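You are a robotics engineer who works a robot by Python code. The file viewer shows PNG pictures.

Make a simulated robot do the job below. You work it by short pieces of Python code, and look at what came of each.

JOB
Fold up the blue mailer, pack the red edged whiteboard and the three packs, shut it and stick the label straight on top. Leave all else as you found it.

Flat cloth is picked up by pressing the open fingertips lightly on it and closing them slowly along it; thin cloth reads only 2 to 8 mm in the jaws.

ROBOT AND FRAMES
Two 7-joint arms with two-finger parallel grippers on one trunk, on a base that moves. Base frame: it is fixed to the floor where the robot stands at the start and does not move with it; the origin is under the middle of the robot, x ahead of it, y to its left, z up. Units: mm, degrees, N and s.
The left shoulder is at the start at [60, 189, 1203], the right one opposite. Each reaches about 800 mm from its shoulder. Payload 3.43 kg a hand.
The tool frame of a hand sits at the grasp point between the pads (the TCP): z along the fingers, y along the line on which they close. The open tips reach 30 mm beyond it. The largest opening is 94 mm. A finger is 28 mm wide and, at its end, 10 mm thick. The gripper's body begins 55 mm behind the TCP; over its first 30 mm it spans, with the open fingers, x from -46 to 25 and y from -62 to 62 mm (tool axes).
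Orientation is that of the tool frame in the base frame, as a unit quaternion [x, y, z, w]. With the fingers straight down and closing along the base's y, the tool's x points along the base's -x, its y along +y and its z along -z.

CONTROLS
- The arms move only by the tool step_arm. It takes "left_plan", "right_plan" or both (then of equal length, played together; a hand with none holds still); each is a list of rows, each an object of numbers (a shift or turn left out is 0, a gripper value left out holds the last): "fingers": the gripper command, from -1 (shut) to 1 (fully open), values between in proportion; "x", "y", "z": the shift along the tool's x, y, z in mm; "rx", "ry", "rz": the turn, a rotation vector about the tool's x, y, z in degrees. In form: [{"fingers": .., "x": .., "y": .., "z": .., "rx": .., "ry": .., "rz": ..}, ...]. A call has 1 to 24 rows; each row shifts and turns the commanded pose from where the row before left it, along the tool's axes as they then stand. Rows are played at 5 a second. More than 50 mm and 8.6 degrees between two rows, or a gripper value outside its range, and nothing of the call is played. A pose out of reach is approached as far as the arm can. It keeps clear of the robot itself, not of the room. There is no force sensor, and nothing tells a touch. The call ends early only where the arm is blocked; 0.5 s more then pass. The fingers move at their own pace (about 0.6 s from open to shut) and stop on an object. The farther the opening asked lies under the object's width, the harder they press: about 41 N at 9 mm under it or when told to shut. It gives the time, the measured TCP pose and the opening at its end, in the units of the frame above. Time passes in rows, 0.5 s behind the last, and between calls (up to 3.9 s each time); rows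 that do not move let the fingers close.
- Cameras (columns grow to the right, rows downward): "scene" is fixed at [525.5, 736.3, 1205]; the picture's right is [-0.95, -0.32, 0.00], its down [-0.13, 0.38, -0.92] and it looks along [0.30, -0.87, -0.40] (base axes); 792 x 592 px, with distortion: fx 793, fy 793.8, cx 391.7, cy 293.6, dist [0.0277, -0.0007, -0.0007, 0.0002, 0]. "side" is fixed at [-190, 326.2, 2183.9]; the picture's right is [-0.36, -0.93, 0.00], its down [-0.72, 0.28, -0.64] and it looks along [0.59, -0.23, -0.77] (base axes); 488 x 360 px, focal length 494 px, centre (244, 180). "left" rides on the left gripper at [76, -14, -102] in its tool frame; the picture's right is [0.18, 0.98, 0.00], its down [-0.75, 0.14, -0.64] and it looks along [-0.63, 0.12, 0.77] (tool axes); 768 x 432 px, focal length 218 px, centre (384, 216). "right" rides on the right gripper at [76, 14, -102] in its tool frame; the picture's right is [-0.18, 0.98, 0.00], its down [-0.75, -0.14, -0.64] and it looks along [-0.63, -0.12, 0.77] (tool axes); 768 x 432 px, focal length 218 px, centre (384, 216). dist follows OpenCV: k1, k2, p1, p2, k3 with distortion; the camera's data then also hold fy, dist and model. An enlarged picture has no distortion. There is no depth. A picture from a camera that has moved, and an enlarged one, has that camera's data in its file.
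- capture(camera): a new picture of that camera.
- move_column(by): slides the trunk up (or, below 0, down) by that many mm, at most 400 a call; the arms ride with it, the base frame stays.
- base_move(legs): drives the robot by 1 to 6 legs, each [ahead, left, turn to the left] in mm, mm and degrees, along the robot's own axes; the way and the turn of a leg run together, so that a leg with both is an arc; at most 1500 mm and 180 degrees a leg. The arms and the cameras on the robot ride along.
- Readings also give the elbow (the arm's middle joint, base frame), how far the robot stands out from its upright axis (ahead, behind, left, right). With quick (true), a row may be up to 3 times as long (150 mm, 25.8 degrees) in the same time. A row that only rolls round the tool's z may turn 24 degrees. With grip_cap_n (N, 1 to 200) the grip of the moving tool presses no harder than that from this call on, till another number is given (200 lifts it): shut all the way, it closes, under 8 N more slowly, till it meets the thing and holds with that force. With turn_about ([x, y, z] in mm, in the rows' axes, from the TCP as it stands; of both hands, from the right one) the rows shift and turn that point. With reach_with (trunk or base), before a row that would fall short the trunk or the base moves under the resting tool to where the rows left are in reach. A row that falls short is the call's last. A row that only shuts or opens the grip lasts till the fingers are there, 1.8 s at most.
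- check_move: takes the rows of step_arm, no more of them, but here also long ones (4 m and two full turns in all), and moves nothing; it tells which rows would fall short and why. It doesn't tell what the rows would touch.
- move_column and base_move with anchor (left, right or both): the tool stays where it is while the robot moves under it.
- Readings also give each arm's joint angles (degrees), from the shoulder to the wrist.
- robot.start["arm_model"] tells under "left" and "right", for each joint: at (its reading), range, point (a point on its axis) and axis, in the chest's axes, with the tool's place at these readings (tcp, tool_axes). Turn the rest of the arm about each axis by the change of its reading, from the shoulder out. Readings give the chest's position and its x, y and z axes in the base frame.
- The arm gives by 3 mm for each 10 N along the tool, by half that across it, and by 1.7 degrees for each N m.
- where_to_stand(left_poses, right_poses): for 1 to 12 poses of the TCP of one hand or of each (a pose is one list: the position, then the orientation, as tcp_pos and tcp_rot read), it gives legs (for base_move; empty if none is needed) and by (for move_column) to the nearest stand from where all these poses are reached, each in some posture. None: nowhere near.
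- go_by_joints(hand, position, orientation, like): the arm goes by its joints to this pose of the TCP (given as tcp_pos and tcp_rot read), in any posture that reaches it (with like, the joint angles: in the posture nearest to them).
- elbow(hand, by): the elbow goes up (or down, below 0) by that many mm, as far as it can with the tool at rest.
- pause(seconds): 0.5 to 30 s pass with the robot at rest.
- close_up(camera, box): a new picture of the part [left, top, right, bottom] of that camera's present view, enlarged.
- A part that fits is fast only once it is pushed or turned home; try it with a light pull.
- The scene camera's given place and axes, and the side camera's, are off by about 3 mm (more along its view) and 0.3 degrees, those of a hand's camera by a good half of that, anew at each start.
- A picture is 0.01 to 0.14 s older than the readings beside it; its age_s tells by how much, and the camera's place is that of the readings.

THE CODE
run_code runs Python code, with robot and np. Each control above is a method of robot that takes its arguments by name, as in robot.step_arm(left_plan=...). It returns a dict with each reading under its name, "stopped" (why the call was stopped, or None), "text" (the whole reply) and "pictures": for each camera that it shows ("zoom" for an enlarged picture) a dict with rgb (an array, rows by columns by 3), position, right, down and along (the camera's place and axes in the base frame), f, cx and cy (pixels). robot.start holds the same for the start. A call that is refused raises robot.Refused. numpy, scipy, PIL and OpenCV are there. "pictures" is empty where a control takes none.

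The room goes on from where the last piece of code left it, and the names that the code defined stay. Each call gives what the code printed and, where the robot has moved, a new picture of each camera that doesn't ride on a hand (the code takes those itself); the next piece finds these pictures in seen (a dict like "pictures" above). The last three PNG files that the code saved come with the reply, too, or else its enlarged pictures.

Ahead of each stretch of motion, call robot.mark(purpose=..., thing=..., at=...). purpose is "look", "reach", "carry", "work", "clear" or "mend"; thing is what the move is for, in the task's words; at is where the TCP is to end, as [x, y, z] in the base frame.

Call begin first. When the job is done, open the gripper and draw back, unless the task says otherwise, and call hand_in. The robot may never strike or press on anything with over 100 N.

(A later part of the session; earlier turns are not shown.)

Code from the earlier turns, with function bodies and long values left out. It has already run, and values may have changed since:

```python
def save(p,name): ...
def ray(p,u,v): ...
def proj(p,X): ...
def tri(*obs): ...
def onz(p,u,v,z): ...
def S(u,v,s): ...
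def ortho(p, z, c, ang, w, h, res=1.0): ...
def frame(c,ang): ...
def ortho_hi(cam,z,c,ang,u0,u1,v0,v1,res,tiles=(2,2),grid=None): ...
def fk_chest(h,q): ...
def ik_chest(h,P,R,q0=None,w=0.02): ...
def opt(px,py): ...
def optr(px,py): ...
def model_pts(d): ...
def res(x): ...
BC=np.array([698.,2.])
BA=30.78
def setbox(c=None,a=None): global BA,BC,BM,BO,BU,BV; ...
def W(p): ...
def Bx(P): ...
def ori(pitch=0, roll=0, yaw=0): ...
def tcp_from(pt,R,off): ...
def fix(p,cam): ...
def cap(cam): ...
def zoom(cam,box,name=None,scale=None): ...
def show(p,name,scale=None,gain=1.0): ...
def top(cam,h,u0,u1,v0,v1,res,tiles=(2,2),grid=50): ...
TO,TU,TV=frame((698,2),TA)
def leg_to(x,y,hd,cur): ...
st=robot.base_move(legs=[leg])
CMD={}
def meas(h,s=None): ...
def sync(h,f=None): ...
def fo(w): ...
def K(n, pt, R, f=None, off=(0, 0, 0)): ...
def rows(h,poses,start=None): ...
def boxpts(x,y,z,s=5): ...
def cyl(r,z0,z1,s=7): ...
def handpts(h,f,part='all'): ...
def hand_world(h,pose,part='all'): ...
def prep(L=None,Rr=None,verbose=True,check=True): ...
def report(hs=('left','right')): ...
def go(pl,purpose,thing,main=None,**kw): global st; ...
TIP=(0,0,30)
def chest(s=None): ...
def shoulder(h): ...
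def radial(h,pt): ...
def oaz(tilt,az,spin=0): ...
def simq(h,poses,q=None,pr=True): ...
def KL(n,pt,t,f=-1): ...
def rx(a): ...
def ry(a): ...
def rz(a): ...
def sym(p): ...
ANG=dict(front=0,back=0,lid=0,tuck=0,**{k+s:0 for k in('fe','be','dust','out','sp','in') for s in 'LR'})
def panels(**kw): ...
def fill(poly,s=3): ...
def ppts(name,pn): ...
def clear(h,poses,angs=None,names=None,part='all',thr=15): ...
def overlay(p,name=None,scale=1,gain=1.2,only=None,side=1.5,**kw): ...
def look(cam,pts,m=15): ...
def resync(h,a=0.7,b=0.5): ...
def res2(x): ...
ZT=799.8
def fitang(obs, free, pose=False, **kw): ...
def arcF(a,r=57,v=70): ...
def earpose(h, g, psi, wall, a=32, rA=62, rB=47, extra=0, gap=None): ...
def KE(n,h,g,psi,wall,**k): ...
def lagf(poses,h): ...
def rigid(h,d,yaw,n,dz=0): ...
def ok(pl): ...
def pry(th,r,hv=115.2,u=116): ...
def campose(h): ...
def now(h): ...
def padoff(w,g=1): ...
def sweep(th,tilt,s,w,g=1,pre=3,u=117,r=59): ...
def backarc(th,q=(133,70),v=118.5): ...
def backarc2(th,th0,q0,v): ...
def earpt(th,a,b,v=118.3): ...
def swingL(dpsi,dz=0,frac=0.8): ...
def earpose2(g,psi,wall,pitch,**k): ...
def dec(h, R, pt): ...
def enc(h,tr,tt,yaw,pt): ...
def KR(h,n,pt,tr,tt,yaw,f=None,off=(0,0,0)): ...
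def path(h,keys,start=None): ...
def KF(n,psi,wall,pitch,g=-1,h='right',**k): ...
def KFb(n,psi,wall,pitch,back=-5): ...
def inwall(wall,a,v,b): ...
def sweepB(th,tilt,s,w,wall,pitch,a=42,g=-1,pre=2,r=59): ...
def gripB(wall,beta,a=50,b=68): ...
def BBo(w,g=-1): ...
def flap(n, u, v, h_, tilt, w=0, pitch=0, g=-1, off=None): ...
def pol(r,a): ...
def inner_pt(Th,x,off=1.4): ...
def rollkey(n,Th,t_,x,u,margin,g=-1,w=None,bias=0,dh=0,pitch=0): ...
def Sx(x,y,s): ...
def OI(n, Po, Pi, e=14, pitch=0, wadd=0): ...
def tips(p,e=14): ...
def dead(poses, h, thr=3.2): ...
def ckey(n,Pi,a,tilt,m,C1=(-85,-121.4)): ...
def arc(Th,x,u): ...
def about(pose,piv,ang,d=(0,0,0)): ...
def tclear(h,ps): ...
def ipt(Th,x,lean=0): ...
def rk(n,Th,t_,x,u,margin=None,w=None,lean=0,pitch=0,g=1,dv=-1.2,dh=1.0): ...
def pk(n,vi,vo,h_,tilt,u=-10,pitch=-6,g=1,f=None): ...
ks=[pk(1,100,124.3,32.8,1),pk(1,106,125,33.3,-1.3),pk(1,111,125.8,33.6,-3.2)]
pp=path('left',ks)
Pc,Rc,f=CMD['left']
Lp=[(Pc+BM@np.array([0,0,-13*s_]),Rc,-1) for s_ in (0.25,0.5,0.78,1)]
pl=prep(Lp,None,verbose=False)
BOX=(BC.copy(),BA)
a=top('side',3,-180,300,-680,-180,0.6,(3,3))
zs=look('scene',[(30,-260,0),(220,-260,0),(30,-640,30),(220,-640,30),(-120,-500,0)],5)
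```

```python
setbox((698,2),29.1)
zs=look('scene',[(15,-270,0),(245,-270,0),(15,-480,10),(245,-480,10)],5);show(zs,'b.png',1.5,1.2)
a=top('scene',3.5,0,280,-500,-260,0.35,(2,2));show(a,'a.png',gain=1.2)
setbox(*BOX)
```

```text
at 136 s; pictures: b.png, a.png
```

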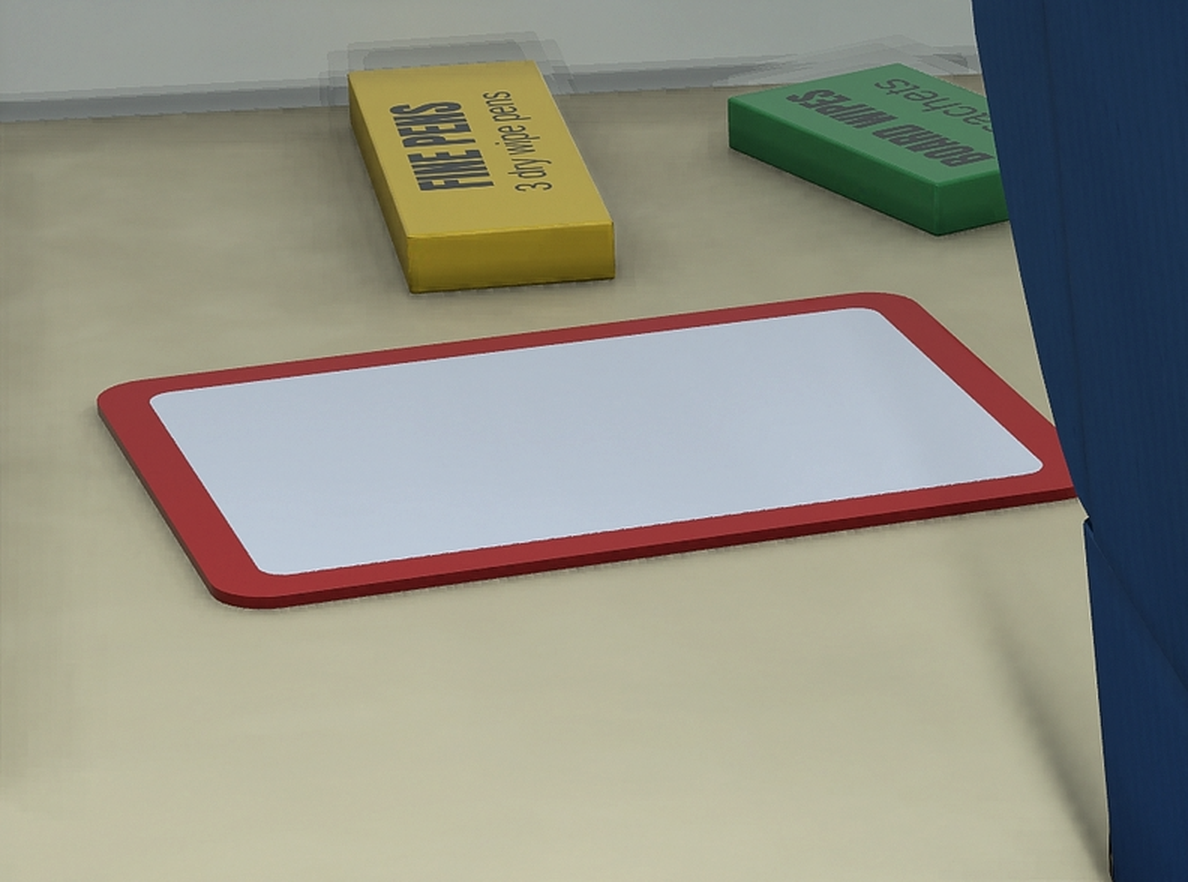

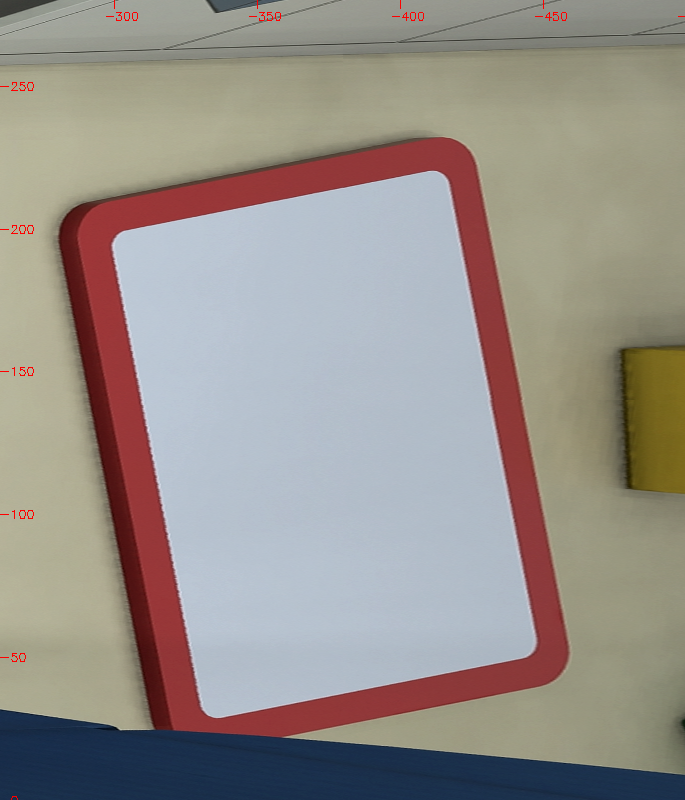

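```python
TAB=((698,2),29.1)
setbox(*TAB)
def ikall(h,key,dbase=(0,0,0),seeds=None):
    c,A=chest();P=key[1]-BM@np.array(dbase,float);R=key[2];out=[]
    for q5,q6 in ((0,20),(0,-40),(90,30),(-90,30),(90,-40),(-90,-40)):
        for q7 in (-90,90):
            q,e=ik_chest(h,A.T@(P-c),A.T@R,[-20,35,25,100,q5,q6,q7],w=0.01)
            if e<1 and not any(np.sign(q[5])==np.sign(o[5]) and abs(q[6]-o[6])<120 for o in out): out.append(q)
    for q in out: print('   ',q.round(0))
    if not out: print('    none')
print('hook');ikall('right',K(1,(228,-355,0),rz(10.9)@ori(42),0,(14,0,30)))
for th in (0,-10,-20):
    print('pull end',th);ikall('right',K(1,(22,-385,0),rz(th)@ori(42),0,(14,0,30)))
    for pt in (42,50):
        print('grasp',th,pt);ikall('right',K(1,(-175,-362,0),rz(th-90)@ori(0,pt,0),0,(0,-18,12)))
for tl,v,h_ in ((50,-45,131),(30,-80,60),(12,-88,35)):
    print('insert',tl);ikall('right',K(1,(62,-40+v,h_),ori(0,tl,0),0,(0,-10,15)),(80,-100,0))
sync_keep=CMD['right']
print(Bx(CMD['right'][0]),dec('right',BM.T@CMD['right'][1],Bx(CMD['right'][0])),shoulder('right'))
setbox(*BOX)
```

```text
hook
    [  19.  100.   -9.   41. -117.  -23.   95.]
    [ 19.  97.  -3.  37.  61.  23. -84.]
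pull end 0
    [ 31.  63.  23.  91. -34. -39.   3.]
    [  31.   49.   51.   70.  140.   33. -170.]
grasp 0 42
    [ 54.  49.  53.  99. -41. -56.  69.]
    [  54.   43.   62.   93.  138.   54. -108.]
grasp 0 50
    [ 59.  53.  54.  97. -47. -64.  67.]
    [ 59.  28.  94.  65. 125.  54. -98.]
pull end -10
    [ 28.  59.  30.  89. -19. -39.   1.]
    [  28.   41.   68.   58.  154.   29. -171.]
grasp -10 42
    [ 49.  46.  58.  98. -29. -61.  73.]
    [  49.   33.   79.   84.  148.   54. -102.]
grasp -10 50
    [ 54.  50.  61.  95. -35. -70.  70.]
pull end -20
    [ 23.  55.  36.  86.  -4. -39.   0.]
grasp -20 42
    [ 43.  45.  62.  98. -17. -65.  79.]
    [ 43.  26.  88.  78. 161.  54. -96.]
grasp -20 50
    [ 46.  48.  66.  93. -21. -76.  77.]
insert 50
    [ -8.  48.  26.  86.  79.  51. -62.]
    [ -8.  54.  14.  94. -99. -50. 115.]
insert 30
    [-11.  52.  25.  82.  67.  32. -51.]
    [ -11.   61.    8.   94. -109.  -31.  125.]
insert 12
    [-19.  59.  16.  84.  34.  21. -14.]
    [ -19.   64.    4.   92. -144.  -20.  164.]
[-121.7573564  -111.45735492   55.16955372] (np.float64(-2.8480161216271846), np.float64(-2.0344051147575493), np.float64(-43.57769021948149)) [-424.2659751  -197.53328276  400.02444   ]
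at 136 s; pictures: none, as the robot has not moved
```

```python
setbox(*BOX)
P_,R_=now('right');Pm,Rm=meas('right');CMD['right']=((P_+Pm)/2,R_,-1)
P,R,f=CMD['right'];dd=BM@np.array([0.74,0.67,0])
up=np.array([0,0,1.])
Rp=[(P,R,fo(36))]+[(P+up*z_+dd*d_,R,fo(36)) for z_,d_ in ((6,0.5),(24,1),(46,1),(66,1))]
Pl,Rl,f=CMD['left'];c_=Pl+Rl@np.array([0,0,-5.]);Lp=[]
for s_ in (0.5,1,1,1,1):
    Rr_=BM@rx(-4*s_)@BM.T
    Lp.append((c_+Rr_@(Pl-c_)+up*4*s_,Rr_@Rl,-1))
print((BM.T@Rl)[:,2].round(3),(BM.T@Lp[-1][1])[:,2].round(3),(BM.T@now('left')[1])[:,2].round(3))
pl=prep(Lp,Rp);print(np.round(simq('right',Rp,pr=False)))
if ok(pl):
    go(pl,'clear','blue mailer (right side wall)',main='right')
    sc=cap('scene')
    z1=look('right',[(-90,-125,0),(85,-125,0),(-90,-90,0),(85,-90,0),(-90,-125,80)],10);show(z1,'a.png',1.4,2.0)
    p2=look('scene',[(-100,-130,0),(100,-130,100),(-100,140,0),(100,140,100),(-100,-130,100),(100,140,0)]);overlay(p2,'c.png',1.5,only=['inR','outL','spL','front','back','outR'])
    q=proj(sc,W((-10,-113,3)));za=zoom('scene',[q[0]-34,q[1]-20,q[0]+34,q[1]+20]);show(za,'b.png',1.3,2.2)
```

```text
[-0.104  0.056 -0.993] [-0.104 -0.014 -0.994] [-0.098  0.04  -0.994]
rows 5 hand gap min 85 at 0
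left max step 2.0 mm 2.0 deg lowest body h 104
right max step 22.0 mm 0.0 deg lowest body h 110
every row is in reach
[[ -18.   55.    8.  116.  131.   -3.  -70.]
 [ -18.   57.    3.  119.  134.   -3.  -73.]
 [ -18.   58.   -5.  125.  148.   -4.  -87.]
 [ -18.   55.   -8.  128.  160.   -6.  -99.]
 [ -18.   53.  -12.  132.  163.   -8. -102.]]
left box [ -5.3 116.   53.6] meas-cmd [ 1.5 -0.3 -1.2] [ 0.3 -0.2 -0.2] grip 13.7 q [ -8.  61.   3. 102.   5.  19.   6.]
right box [ -88.2 -108.8  116.4] meas-cmd [-7.8 -1.6 -6.7] [-1.2  2.4  0.4] grip 35.9 q [ -19.   52.   -8.  130.  164.  -10. -102.]
at 138 s; pictures: scene, side, a.png, c.png, b.png
```

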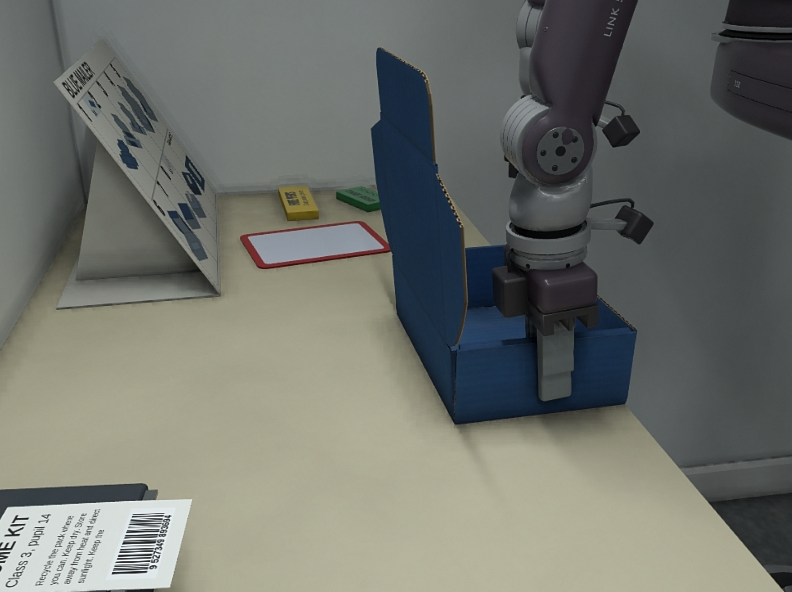

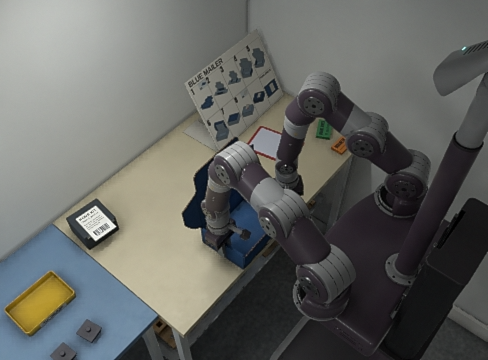

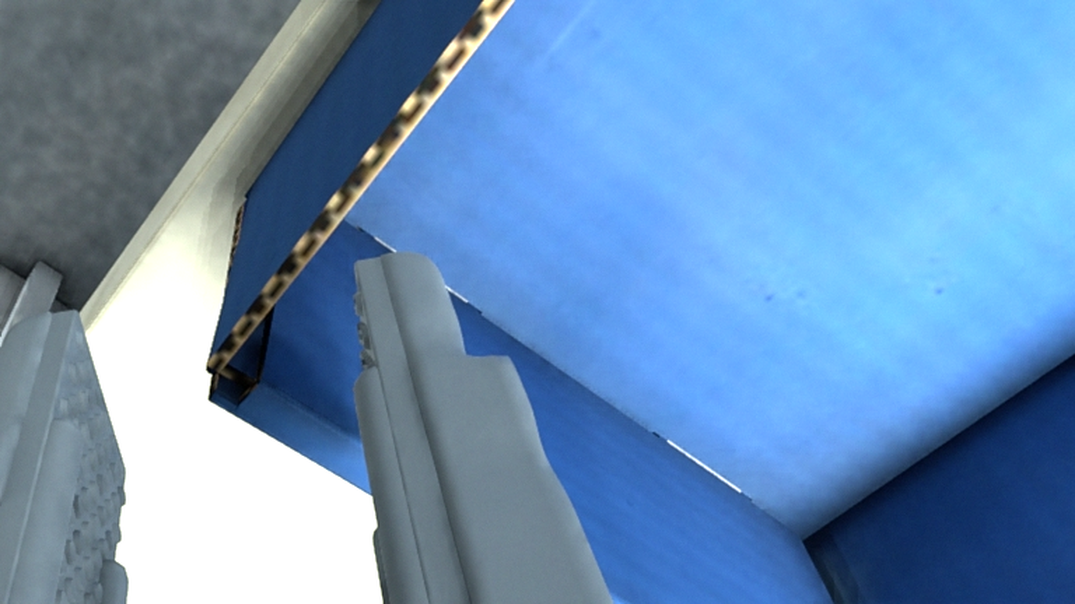

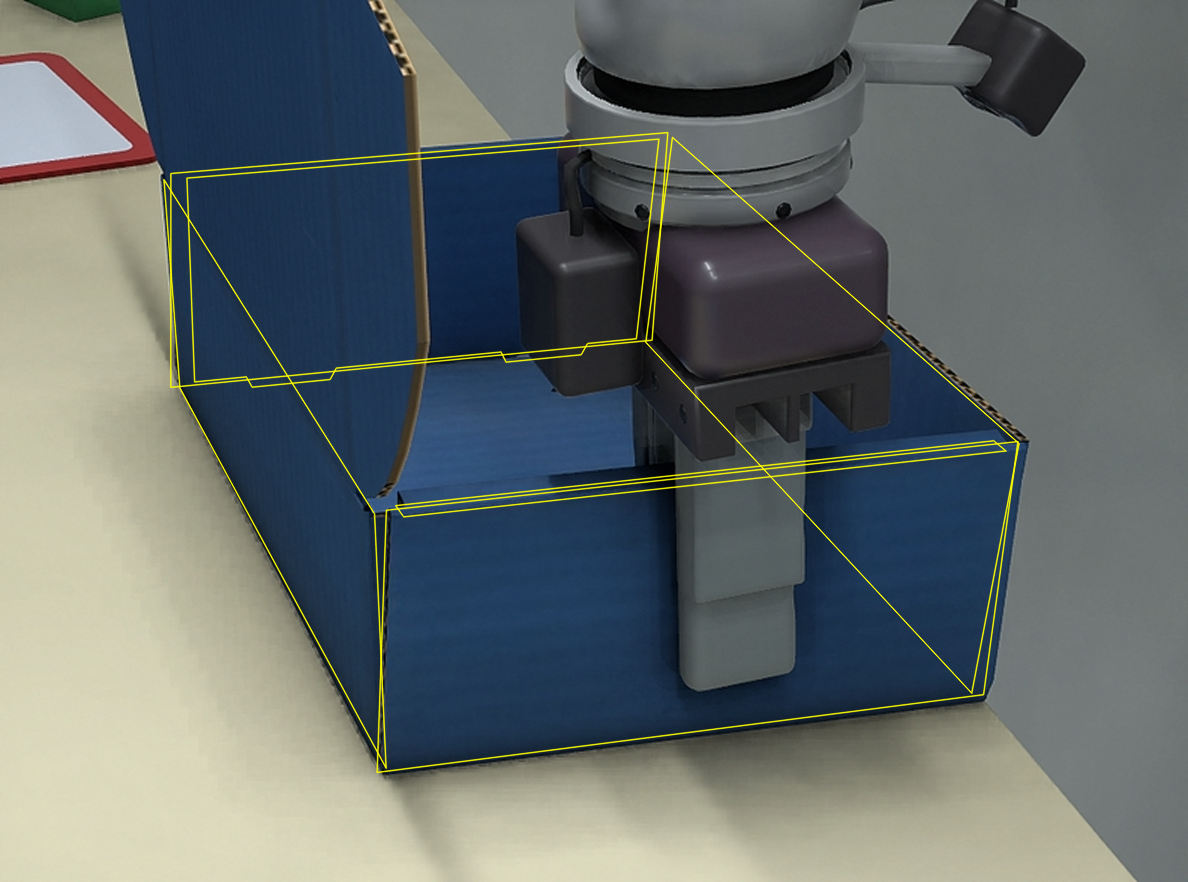

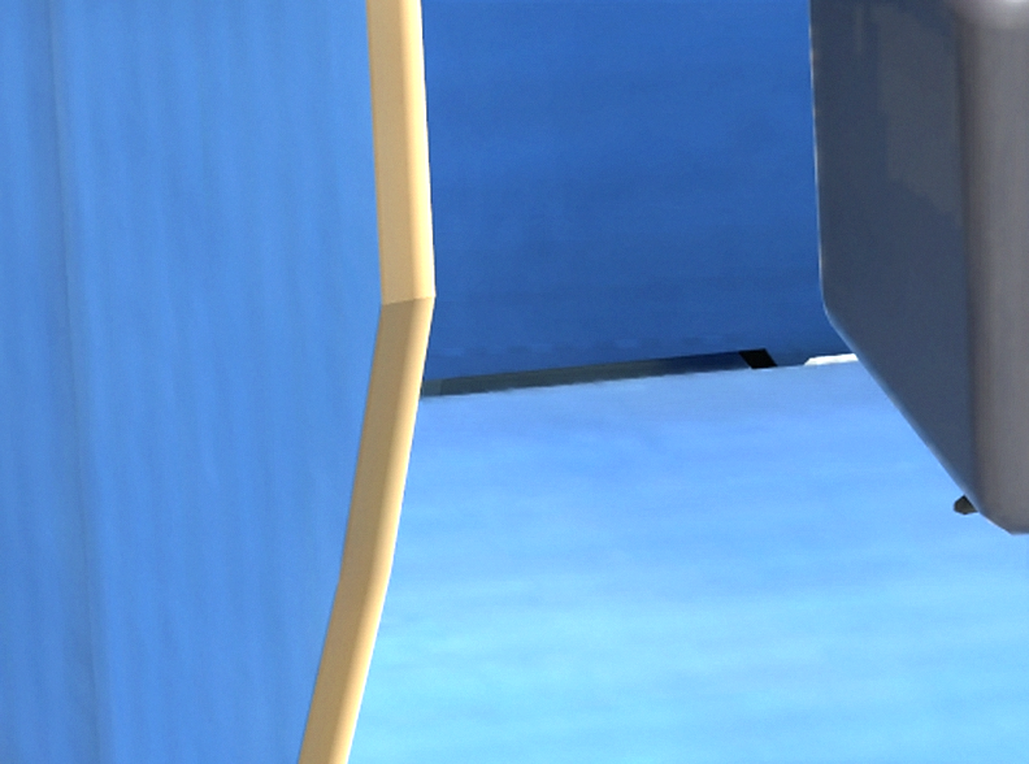

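```python
setbox(*TAB)
P,R=meas('right');CMD['right']=(P+np.array([0,0,3.]),R,fo(36))
def chk(h,poses,n=24):
    idx=np.unique(np.round(np.linspace(0,len(poses)-1,min(n,len(poses)))).astype(int))
    print(robot.check_move(**{h+'_plan':rows(h,[poses[i] for i in idx])})['text'][:600])
HK=(14,0,30)
def plan(first,pend,th,gp):
    return [first,K(7,(130,-340,70),rz(2)@ori(36),fo(70),HK),K(4,(229,-355,8),rz(10.9)@ori(42),fo(70),HK),K(2,(229,-355,0),rz(10.9)@ori(42),fo(70),HK),
    K(4,(125,-375,0),rz((10.9+th)/2)@ori((42+pend)/2),fo(70),HK),K(4,(22,-380,0),rz(th)@ori(pend),fo(70),HK),
    K(4,(-60,-375,70),rz(th-25)@ori(pend*0.9,12),fo(50),TIP),K(6,(-200,-372,30),rz(th-90)@ori(0,gp,0),fo(40),TIP),K(3,(-175,-372,0),rz(th-90)@ori(0,gp,0),fo(40),(0,-18,12))]
for name,first,pend,th,gp in (('pos',KR('right',5,(-70,-190,110),22,5,-28,fo(50),TIP),22,0,42),('neg',KR('right',5,(-70,-190,110),12,-14,-28,fo(50),TIP),38,-8,48)):
    ps=path('right',plan(first,pend,th,gp));print(name,len(ps))
    print(np.round(simq('right',ps,pr=False))[[1,4,8,11,15,21,25,29,32,35,38]]);chk('right',ps)
```

```text
pos 39
[[ -11.   32.   24.  118.  151.    1. -102.]
 [   2.   13.   52.  107.  155.   15. -129.]
 [  15.   29.   47.   87.  140.   15. -145.]
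 [  18.   55.   23.   74.  116.   14. -134.]
 [  19.   97.   -8.   44.   65.   22.  -87.]
 [  23.   73.   12.   66.   89.   15. -114.]
 [  26.   56.   29.   76.   98.   10. -122.]
 [  34.   29.   46.   93.  114.   16. -120.]
 [  51.   24.   60.  100.  128.   35. -116.]
 [  69.   33.   67.   98.  126.   51. -112.]
 [  56.   41.   65.   89.  135.   52. -106.]]
every row is in reach
neg 39
[[ -17.   45.    1.  127.  124.  -10.  -70.]
 [ -12.   32.   24.  115.   87.  -16.  -48.]
 [   9.   23.   57.   76.   43.   -3.  -44.]
 [  18.   39.   72.   25.   50.   16.  -66.]
 [  19.   90.   22.   10.   47.   28.  -67.]
 [  23.   57.   75.    3.   64.   18.  -83.]
 [  27.   32.   94.   26.  122.   14. -139.]
 [  31.    1.   94.   68.  154.   21. -147.]
 [  49.    3.   94.   84.  141.   41. -118.]
 [  71.   18.   94.   80.  125.   54. -104.]
 [  56.   27.   94.   68.  136.   54.  -98.]]
every row is in reach
at 138 s; pictures: scene, side
```

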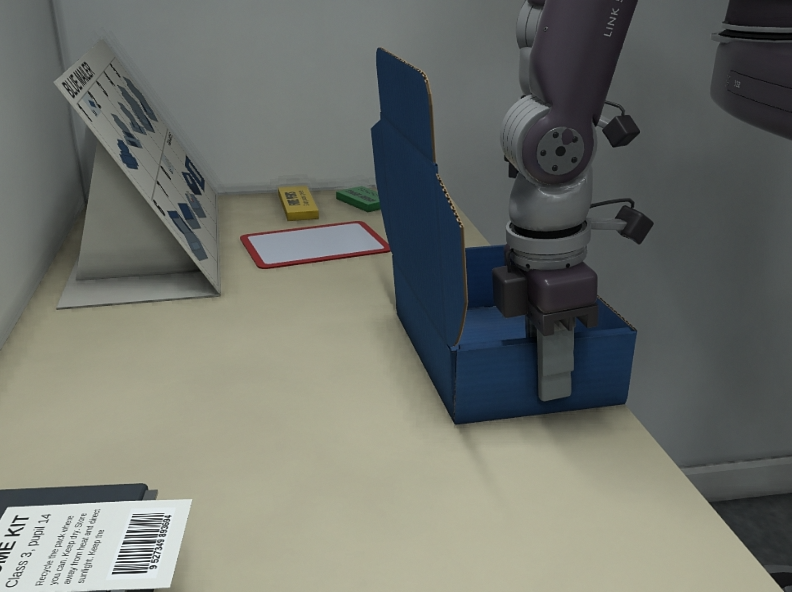

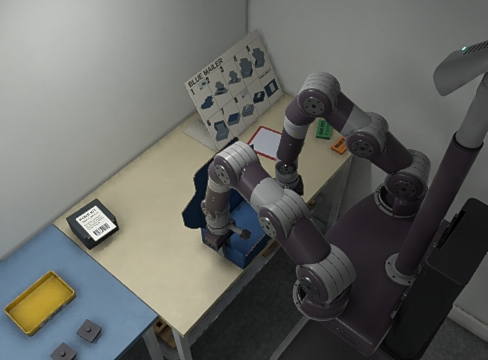

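```python
setbox(*BOX);cur=BO.copy();setbox(*TAB)
tgt=W((60,-40,0));dyaw=29.1-BOX[1]
P,R,f=CMD['left'];La=[]
for s_ in (0.06,0.2,0.4,0.6,0.8,0.94,1):
    Rz=rz(dyaw*s_);La.append((cur+(tgt-cur)*s_+Rz@(P-cur)+np.array([0,0,1.0*np.sin(np.pi*s_)]),Rz@R,-1))
P,R,f=La[-1];tp=Bx(P+R@np.array(TIP));print(tp,dec('left',BM.T@R,Bx(P)))
Lk=[(1,P,R,fo(34)),K(3,(tp[0],tp[1],88),ori(-5),fo(34),TIP),KR('left',3,(tp[0]-25,tp[1]+65,125),-5,0,0,fo(34),TIP),KR('left',6,(-120,290,140),-12,0,0,fo(34),TIP)]
Lp=La+path('left',Lk,start=La[-1])
Rk=[KR('right',5,(-70,-195,112),22,5,-28,fo(50),TIP),K(8,(130,-340,80),rz(2)@ori(36),fo(70),HK),K(4,(226,-355.5,26),rz(10.9)@ori(42),fo(70),HK)]
pl=prep(Lp,Rk);print(np.round(simq('left',Lp,pr=False))[::3])
setbox(tgt[:2],29.1);clear('right',pl['right'][4:],None,['dustR','lid','outR','front'],thr=40);clear('left',Lp[7:],None,['dustL','lid'],thr=25);setbox(*TAB)
print(ok(pl))
```

```text
[50.04324596 75.97092482 24.95982989] (np.float64(-5.683053224019971), np.float64(-2.0494515728376257), np.float64(-0.37709561106025613))
rows 20 hand gap min 113 at 0
left max step 41.3 mm 1.8 deg lowest body h 106
right max step 36.3 mm 7.2 deg lowest body h 58
every row is in reach
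[[ -8.  62.   3. 101.   5.  20.   6.]
 [-10.  69.  -2.  87.   4.  32.   8.]
 [-11.  77.  -6.  74.   3.  42.   9.]
 [-11.  71.  -7.  79.   2.  43.  10.]
 [ -7.  60.  -7.  89.   0.  43.   8.]
 [  3.  51.  -3. 103.  -0.  36.  -2.]
 [ 17.  43.  -0. 116.  -0.  33. -17.]]
True
at 138 s; pictures: scene, side
```

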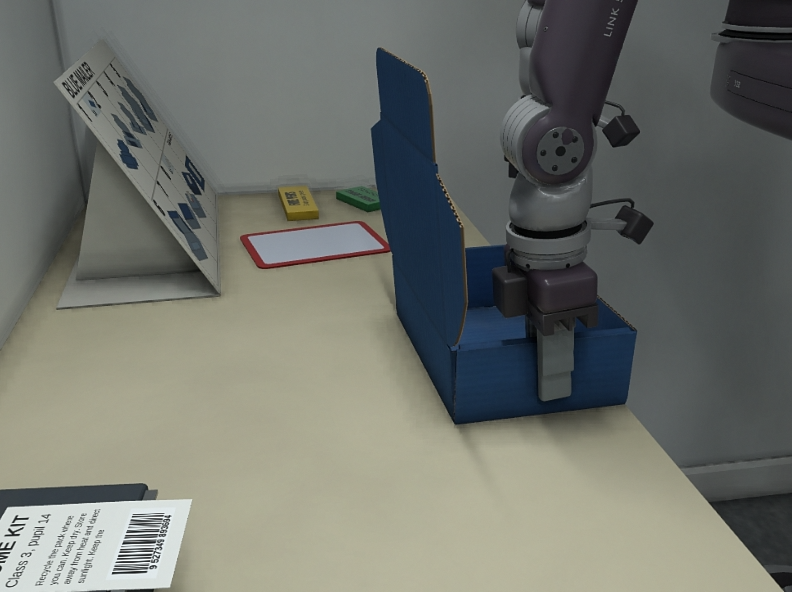

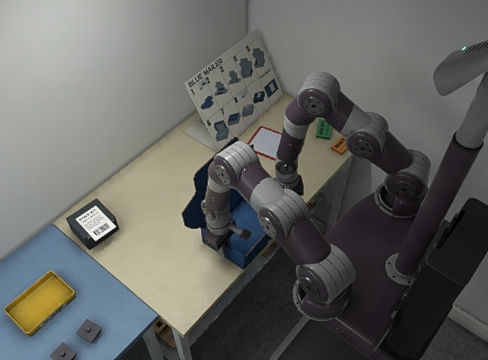

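```python
Lp=pl['left'];Rp=pl['right']
s1={'left':Lp[:7],'right':Rp[:7]}
if not go(s1,'carry','blue mailer: slide it clear of the table edge',main='left'):
    s2={'left':Lp[7:],'right':Rp[7:]}
    go(s2,'reach','whiteboard',main='right')
setbox(tgt[:2],29.1)
p2=look('scene',[(-100,-130,0),(100,-130,100),(-100,140,0),(100,140,100),(-100,-130,240),(100,180,240)]);overlay(p2,'c.png',1.5)
setbox(*TAB)
show(cap('right'),'a.png',1.4);show(cap('left'),'b.png',1.4,1.3)
```

```text
left box [57.9 73.6 53.2] meas-cmd [ 4.7 -2.8 -1.6] [0.1 0.1 0. ] grip 13.7 q [-11.  79. -11.  75.   3.  42.   9.]
right box [ -46.2 -236.2  136.5] meas-cmd [-0.8  1.1 -1.1] [-0.1  0.1 -0.4] grip 54.8 q [  10.   -2.   79.   81.  120.    9. -108.]
left box [-112.7  293.   164.9] meas-cmd [ 1.4  0.8 -4.4] [-0.4 -0.3 -0.3] grip 34.7 q [ 21.  43.  -1. 118.   0.  32. -21.]
right box [ 214.1 -356.6   59.4] meas-cmd [-2.4  0.7  1.7] [-0.2 -0.1 -0.4] grip 70.3 q [ 20.  83.   7.  45.  71.  21. -94.]
at 145 s; pictures: scene, side, c.png, a.png, b.png
```

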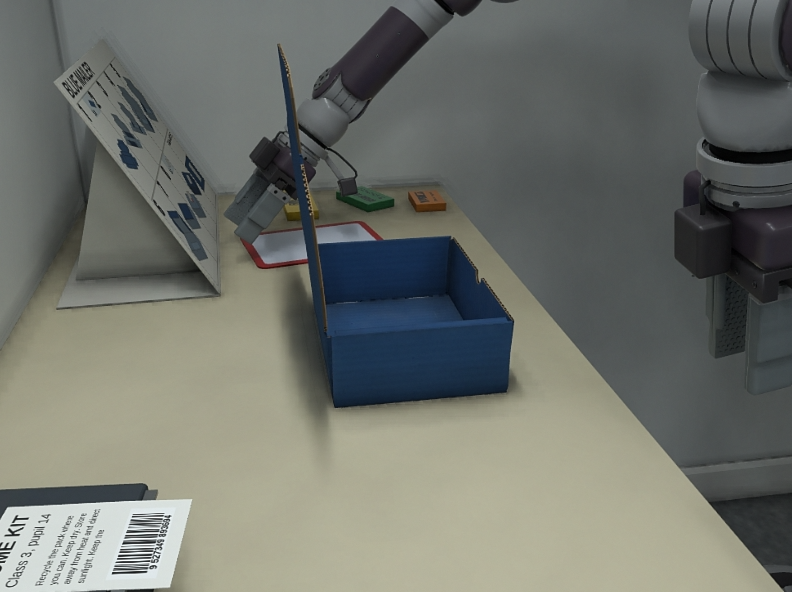

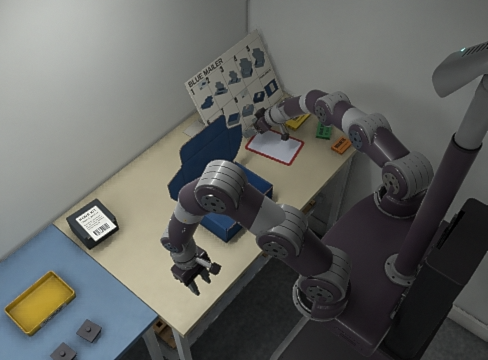

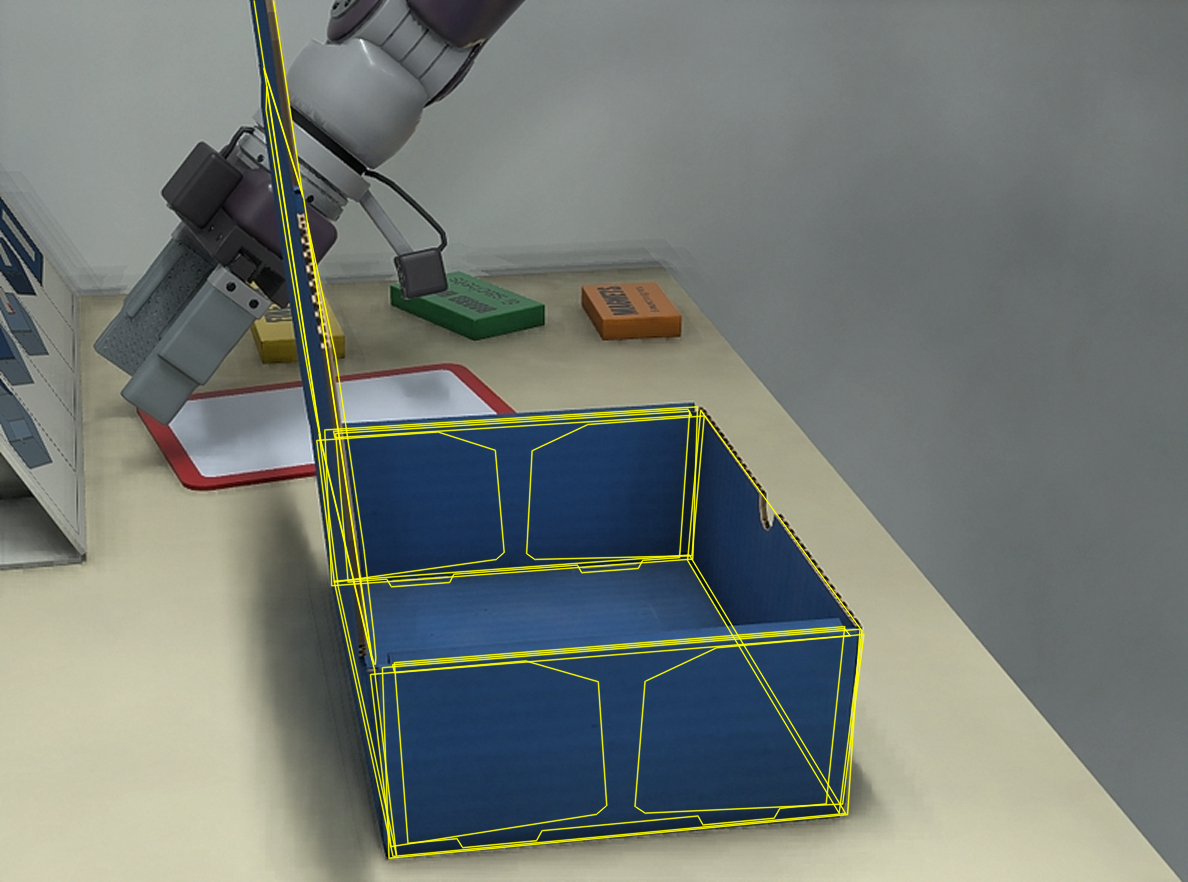

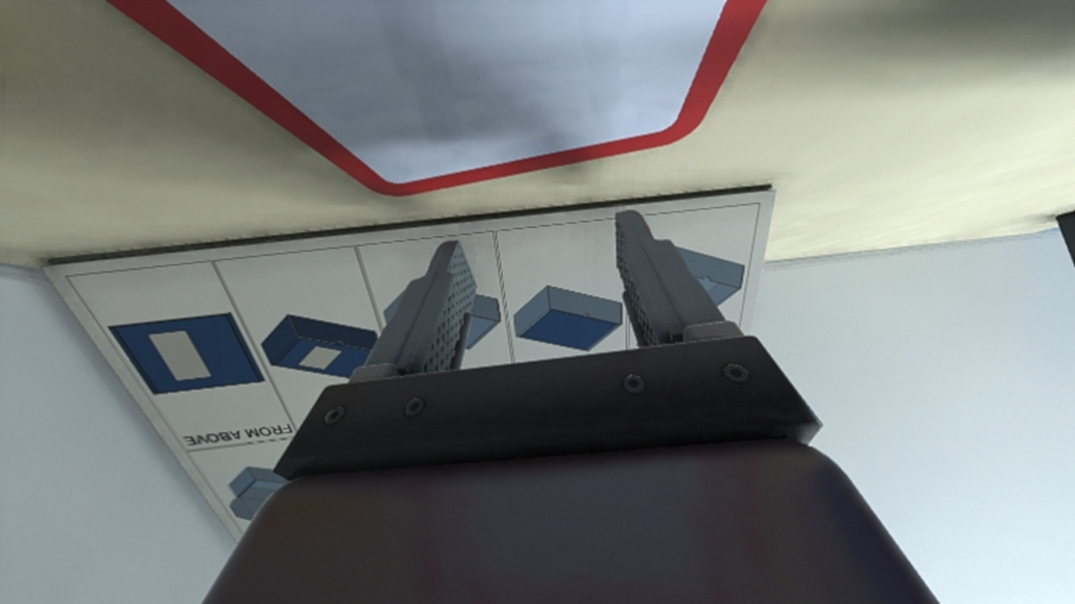

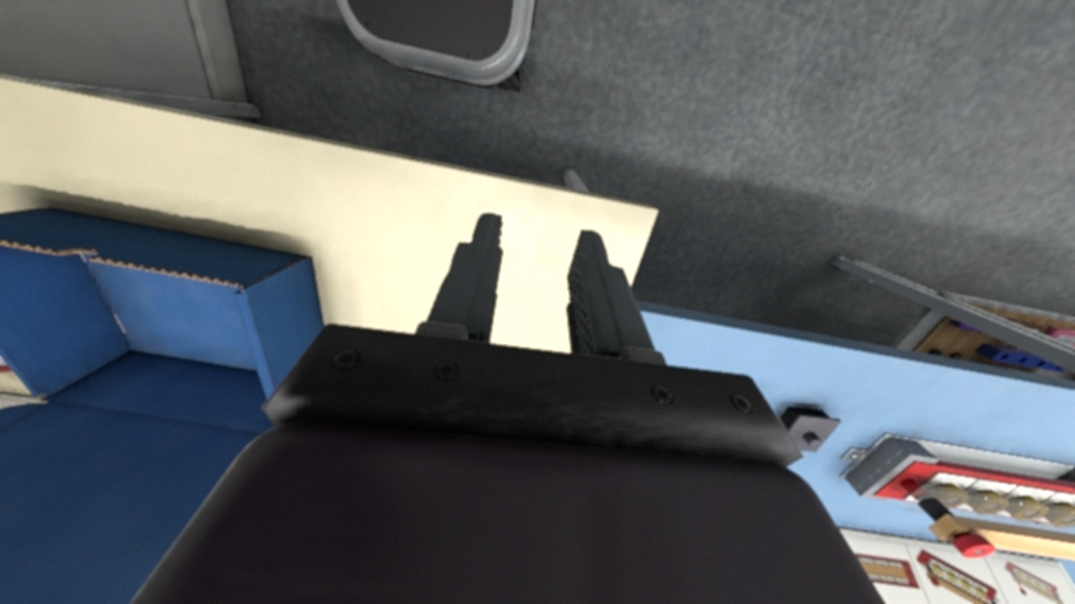

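```python
pr=cap('right')
for px in [(440,188),(650,147),(300,140),(720,70)]: print('edge',Bx(onz(pr,*Sx(*px,1.4),ZT+3)).round(1))
for px in [(450,213),(620,196),(772,185)]: print('stand',Bx(onz(pr,*Sx(*px,1.4),ZT+1)).round(1))
P_,R_=now('right')
for sg in (1,-1): print(Bx(P_+R_@np.array([14,sg*40,30])).round(1),Bx(P_+R_@np.array([-14,sg*40,30])).round(1))
z=zoom('right',[30,160,300,340]);show(np.asarray(z['rgb'])[::-1,::-1],'a.png',1.5,1.3)
z=zoom('right',[240,80,540,190]);show(z,'b.png',1.5,1.2)
zs=zoom('scene',[50,35,230,300]);show(zs,'c.png',1.5,1.3)
```

```text
edge [ 231.5 -397.9    3. ]
edge [ 212.9 -301.6    3. ]
edge [ 193.2 -436.     3. ]
edge [ 176.  -293.8    3. ]
stand [ 262.4 -400.4    1. ]
stand [ 260.2 -299.8    1. ]
stand [ 263.7 -201.4    1. ]
[ 216.4 -315.9   29.4] [ 236.7 -311.9   48.2]
[ 231.2 -394.5   29.9] [ 251.6 -390.5   48.8]
at 145 s; pictures: a.png, b.png, c.png
```

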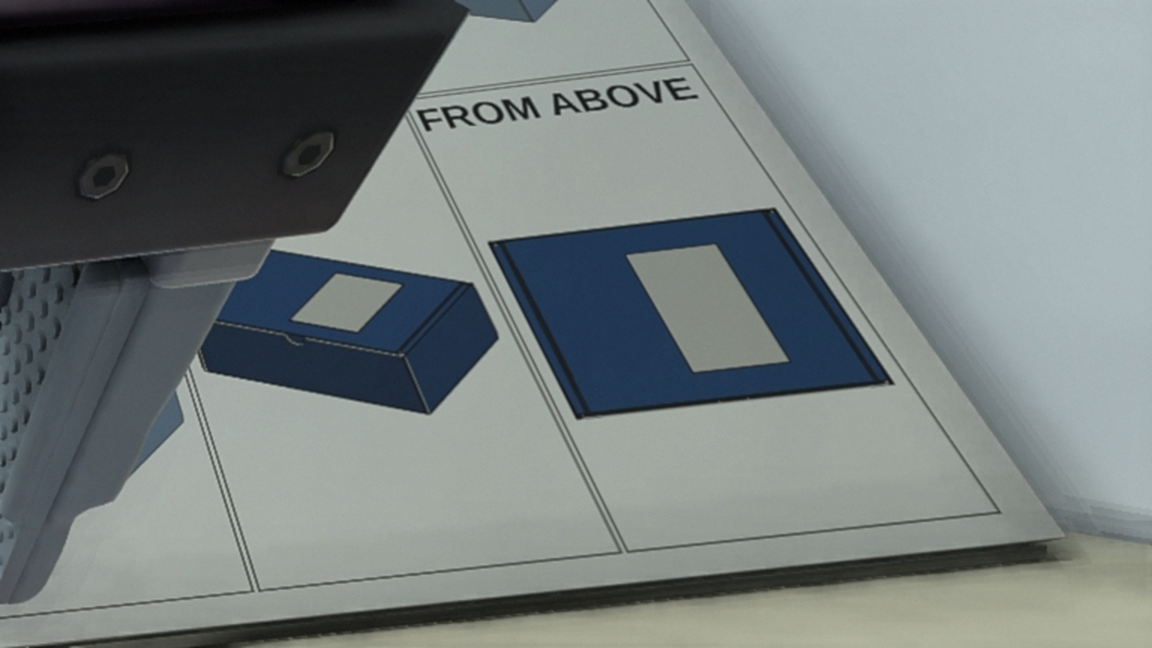

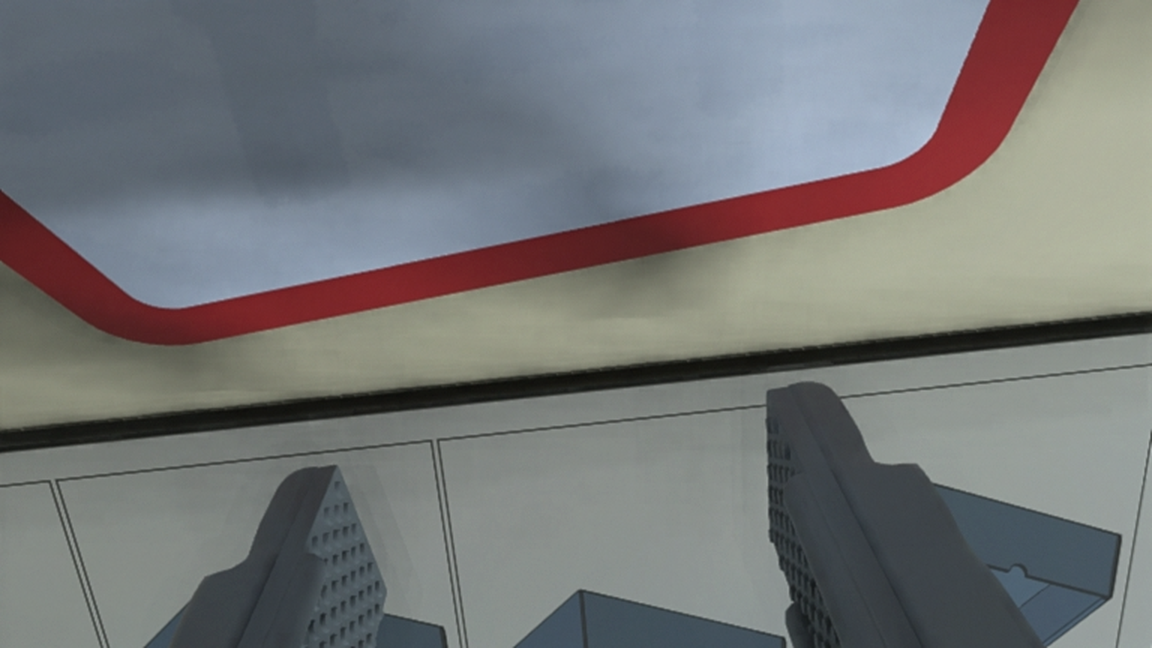

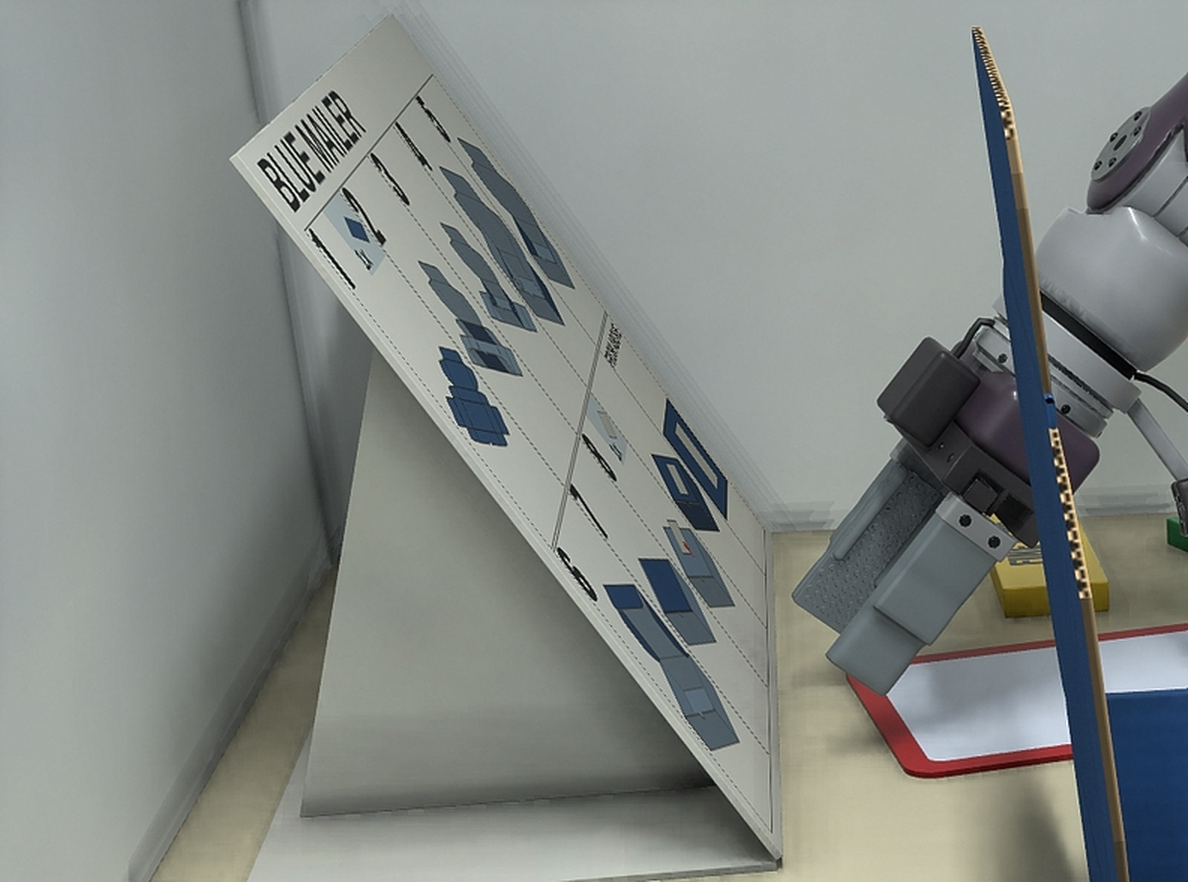

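```python
Rk=[K(2,(234,-354,12),rz(10.9)@ori(42),fo(70),HK),K(2,(234,-354,-4.5),rz(10.9)@ori(42),fo(70),HK)]
pl=prep(None,Rk)
if ok(pl): go(pl,'reach','whiteboard')
P_,R_=now('right');Pm,Rm=meas('right')
for sg in (1,-1): print(Bx(P_+R_@np.array([14,sg*40,30])).round(1),Bx(Pm+Rm@np.array([14,sg*40,30])).round(1))
z=zoom('right',[240,100,540,220]);show(z,'b.png',1.5,1.2)
zs=look('scene',[(200,-280,0),(270,-280,0),(200,-420,40),(270,-420,40)],5);show(zs,'c.png',1.3,1.3)
```

```text
rows 4 hand gap min 604 at 0
right max step 9.1 mm 0.0 deg lowest body h 27
every row is in reach
STOPPED stopped in row 4 (right hand): the arm was blocked; the commanded pose is now the measured one time_s: 146.1
left_tcp_pos: [457.2, 203.5, 964.5]
left_tcp_rot: [-0.247, 0.963, -0.062, -0.083]
left_grip_width: 34.7
left_joint angles: [21.4, 43.9, -0.9, 117.7, 0.4, 31.1, -21.4]
left_elbow: [405.2, 141.2, 1408.7]
right_tcp_pos: [1065.7, -199.9, 832.3]
right_tcp_rot: [-0.317, 0.878, 0.119, 0.338]
right_grip_width: 70.0
right_joint angles: [19.0, 96.5, -1.7, 36.1, 61.6, 22.4, -83.3]
right_elbow: [733.7, -324.1, 1137.7]
right joints allow a turn about the tool's z of: [250.0, -110.0]
trunk travel left (down, up): [-774.0, 216.0]
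robot x, y, heading: [282.9, -240.5, 28.3]
stands out: [746.0, 265.0, 371.0, 413.0]
chest position: [284.4, -237.0, 1203.0]
chest axes: [[0.8799, 0.4751, -0.0023], [-0.4751, 0.8799, 0.0001], [0.002, 0.001, 1.0]]
stopped in row 4 (right hand): the arm was blocked; the commanded pose is now the measured one
left box [-112.4  293.2  164.7] meas-cmd [ 1.7  1.  -4.6] [-0.4 -0.3 -0.3] grip 34.7 q [ 21.  44.  -1. 118.   0.  31. -21.]
right box [ 223.1 -355.2   32.5] meas-cmd [-1.4  0.6  5.3] [-0.3 -0.1 -0.4] grip 70.0 q [ 19.  96.  -2.  36.  62.  22. -83.]
[ 224.8 -314.     2.5] [ 225.4 -314.3    0.6]
[ 239.6 -392.6    3. ] [ 239.9 -393.     1.1]
at 146 s; pictures: scene, side, b.png, c.png
```

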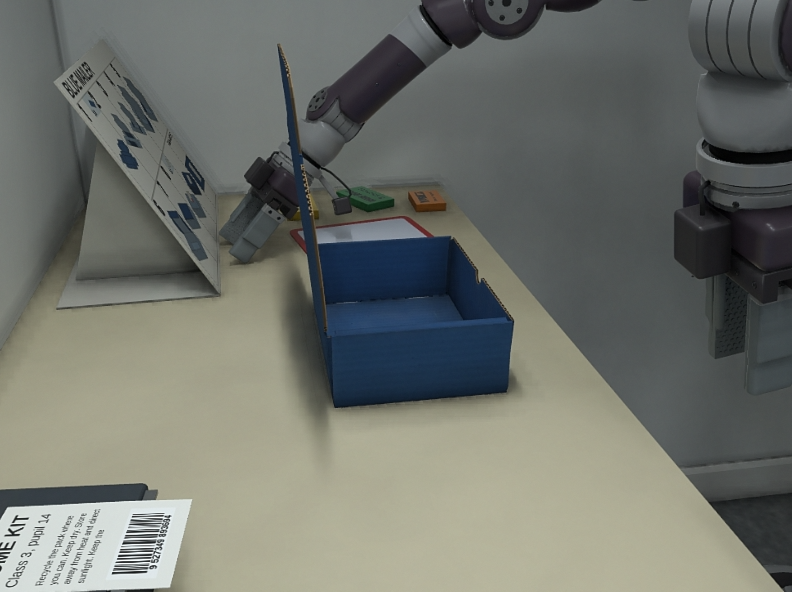

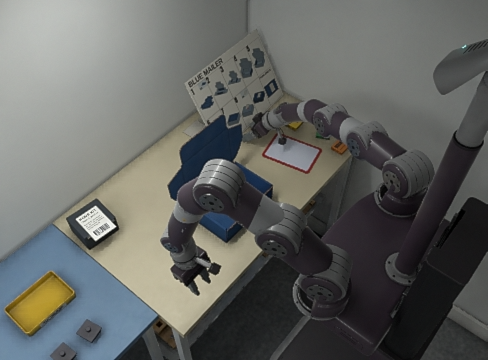

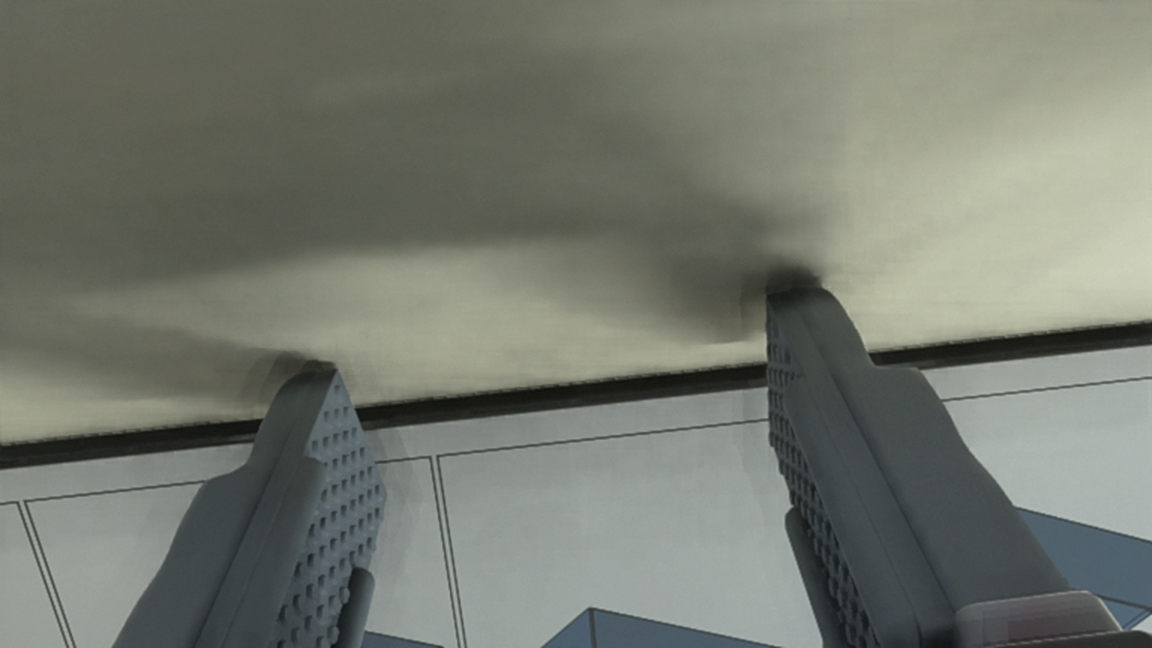

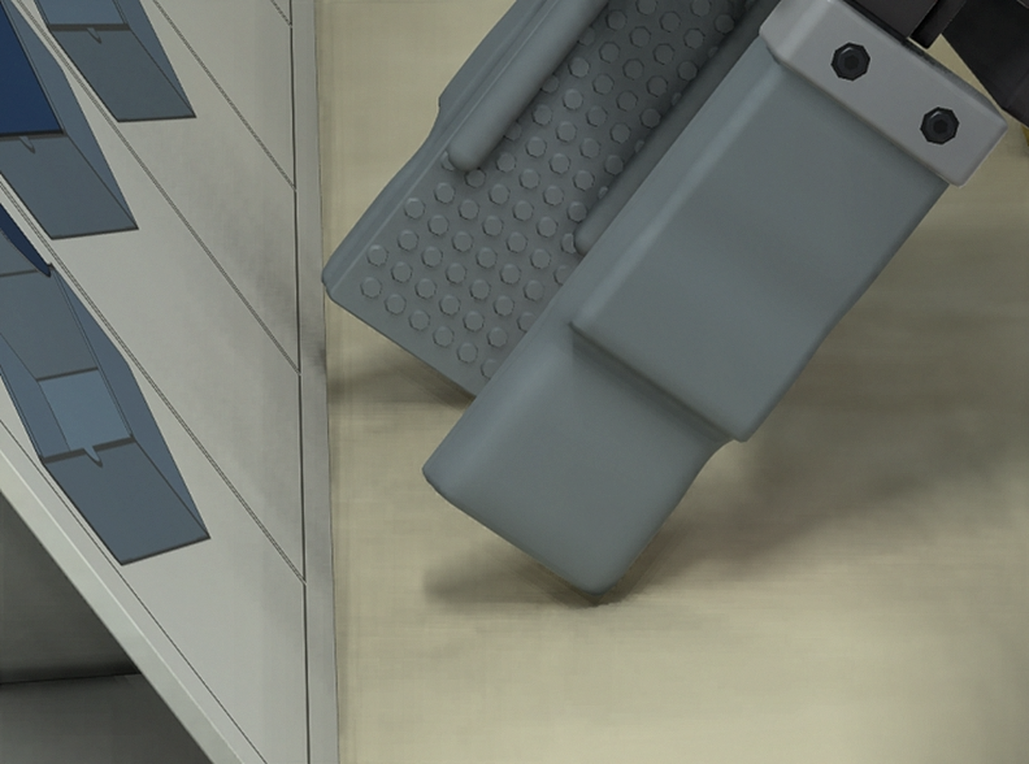

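```python
sync('right',fo(70))
a=top('side',3,-160,300,-660,-240,0.55,(3,3));show(a,'a.png',gain=1.0)
a=top('scene',3,-160,300,-660,-240,0.55,(3,3));show(a,'b.png',gain=1.2)
show(cap('right'),'c.png',1.4)
```

```text
at 146 s; pictures: a.png, b.png, c.png
```

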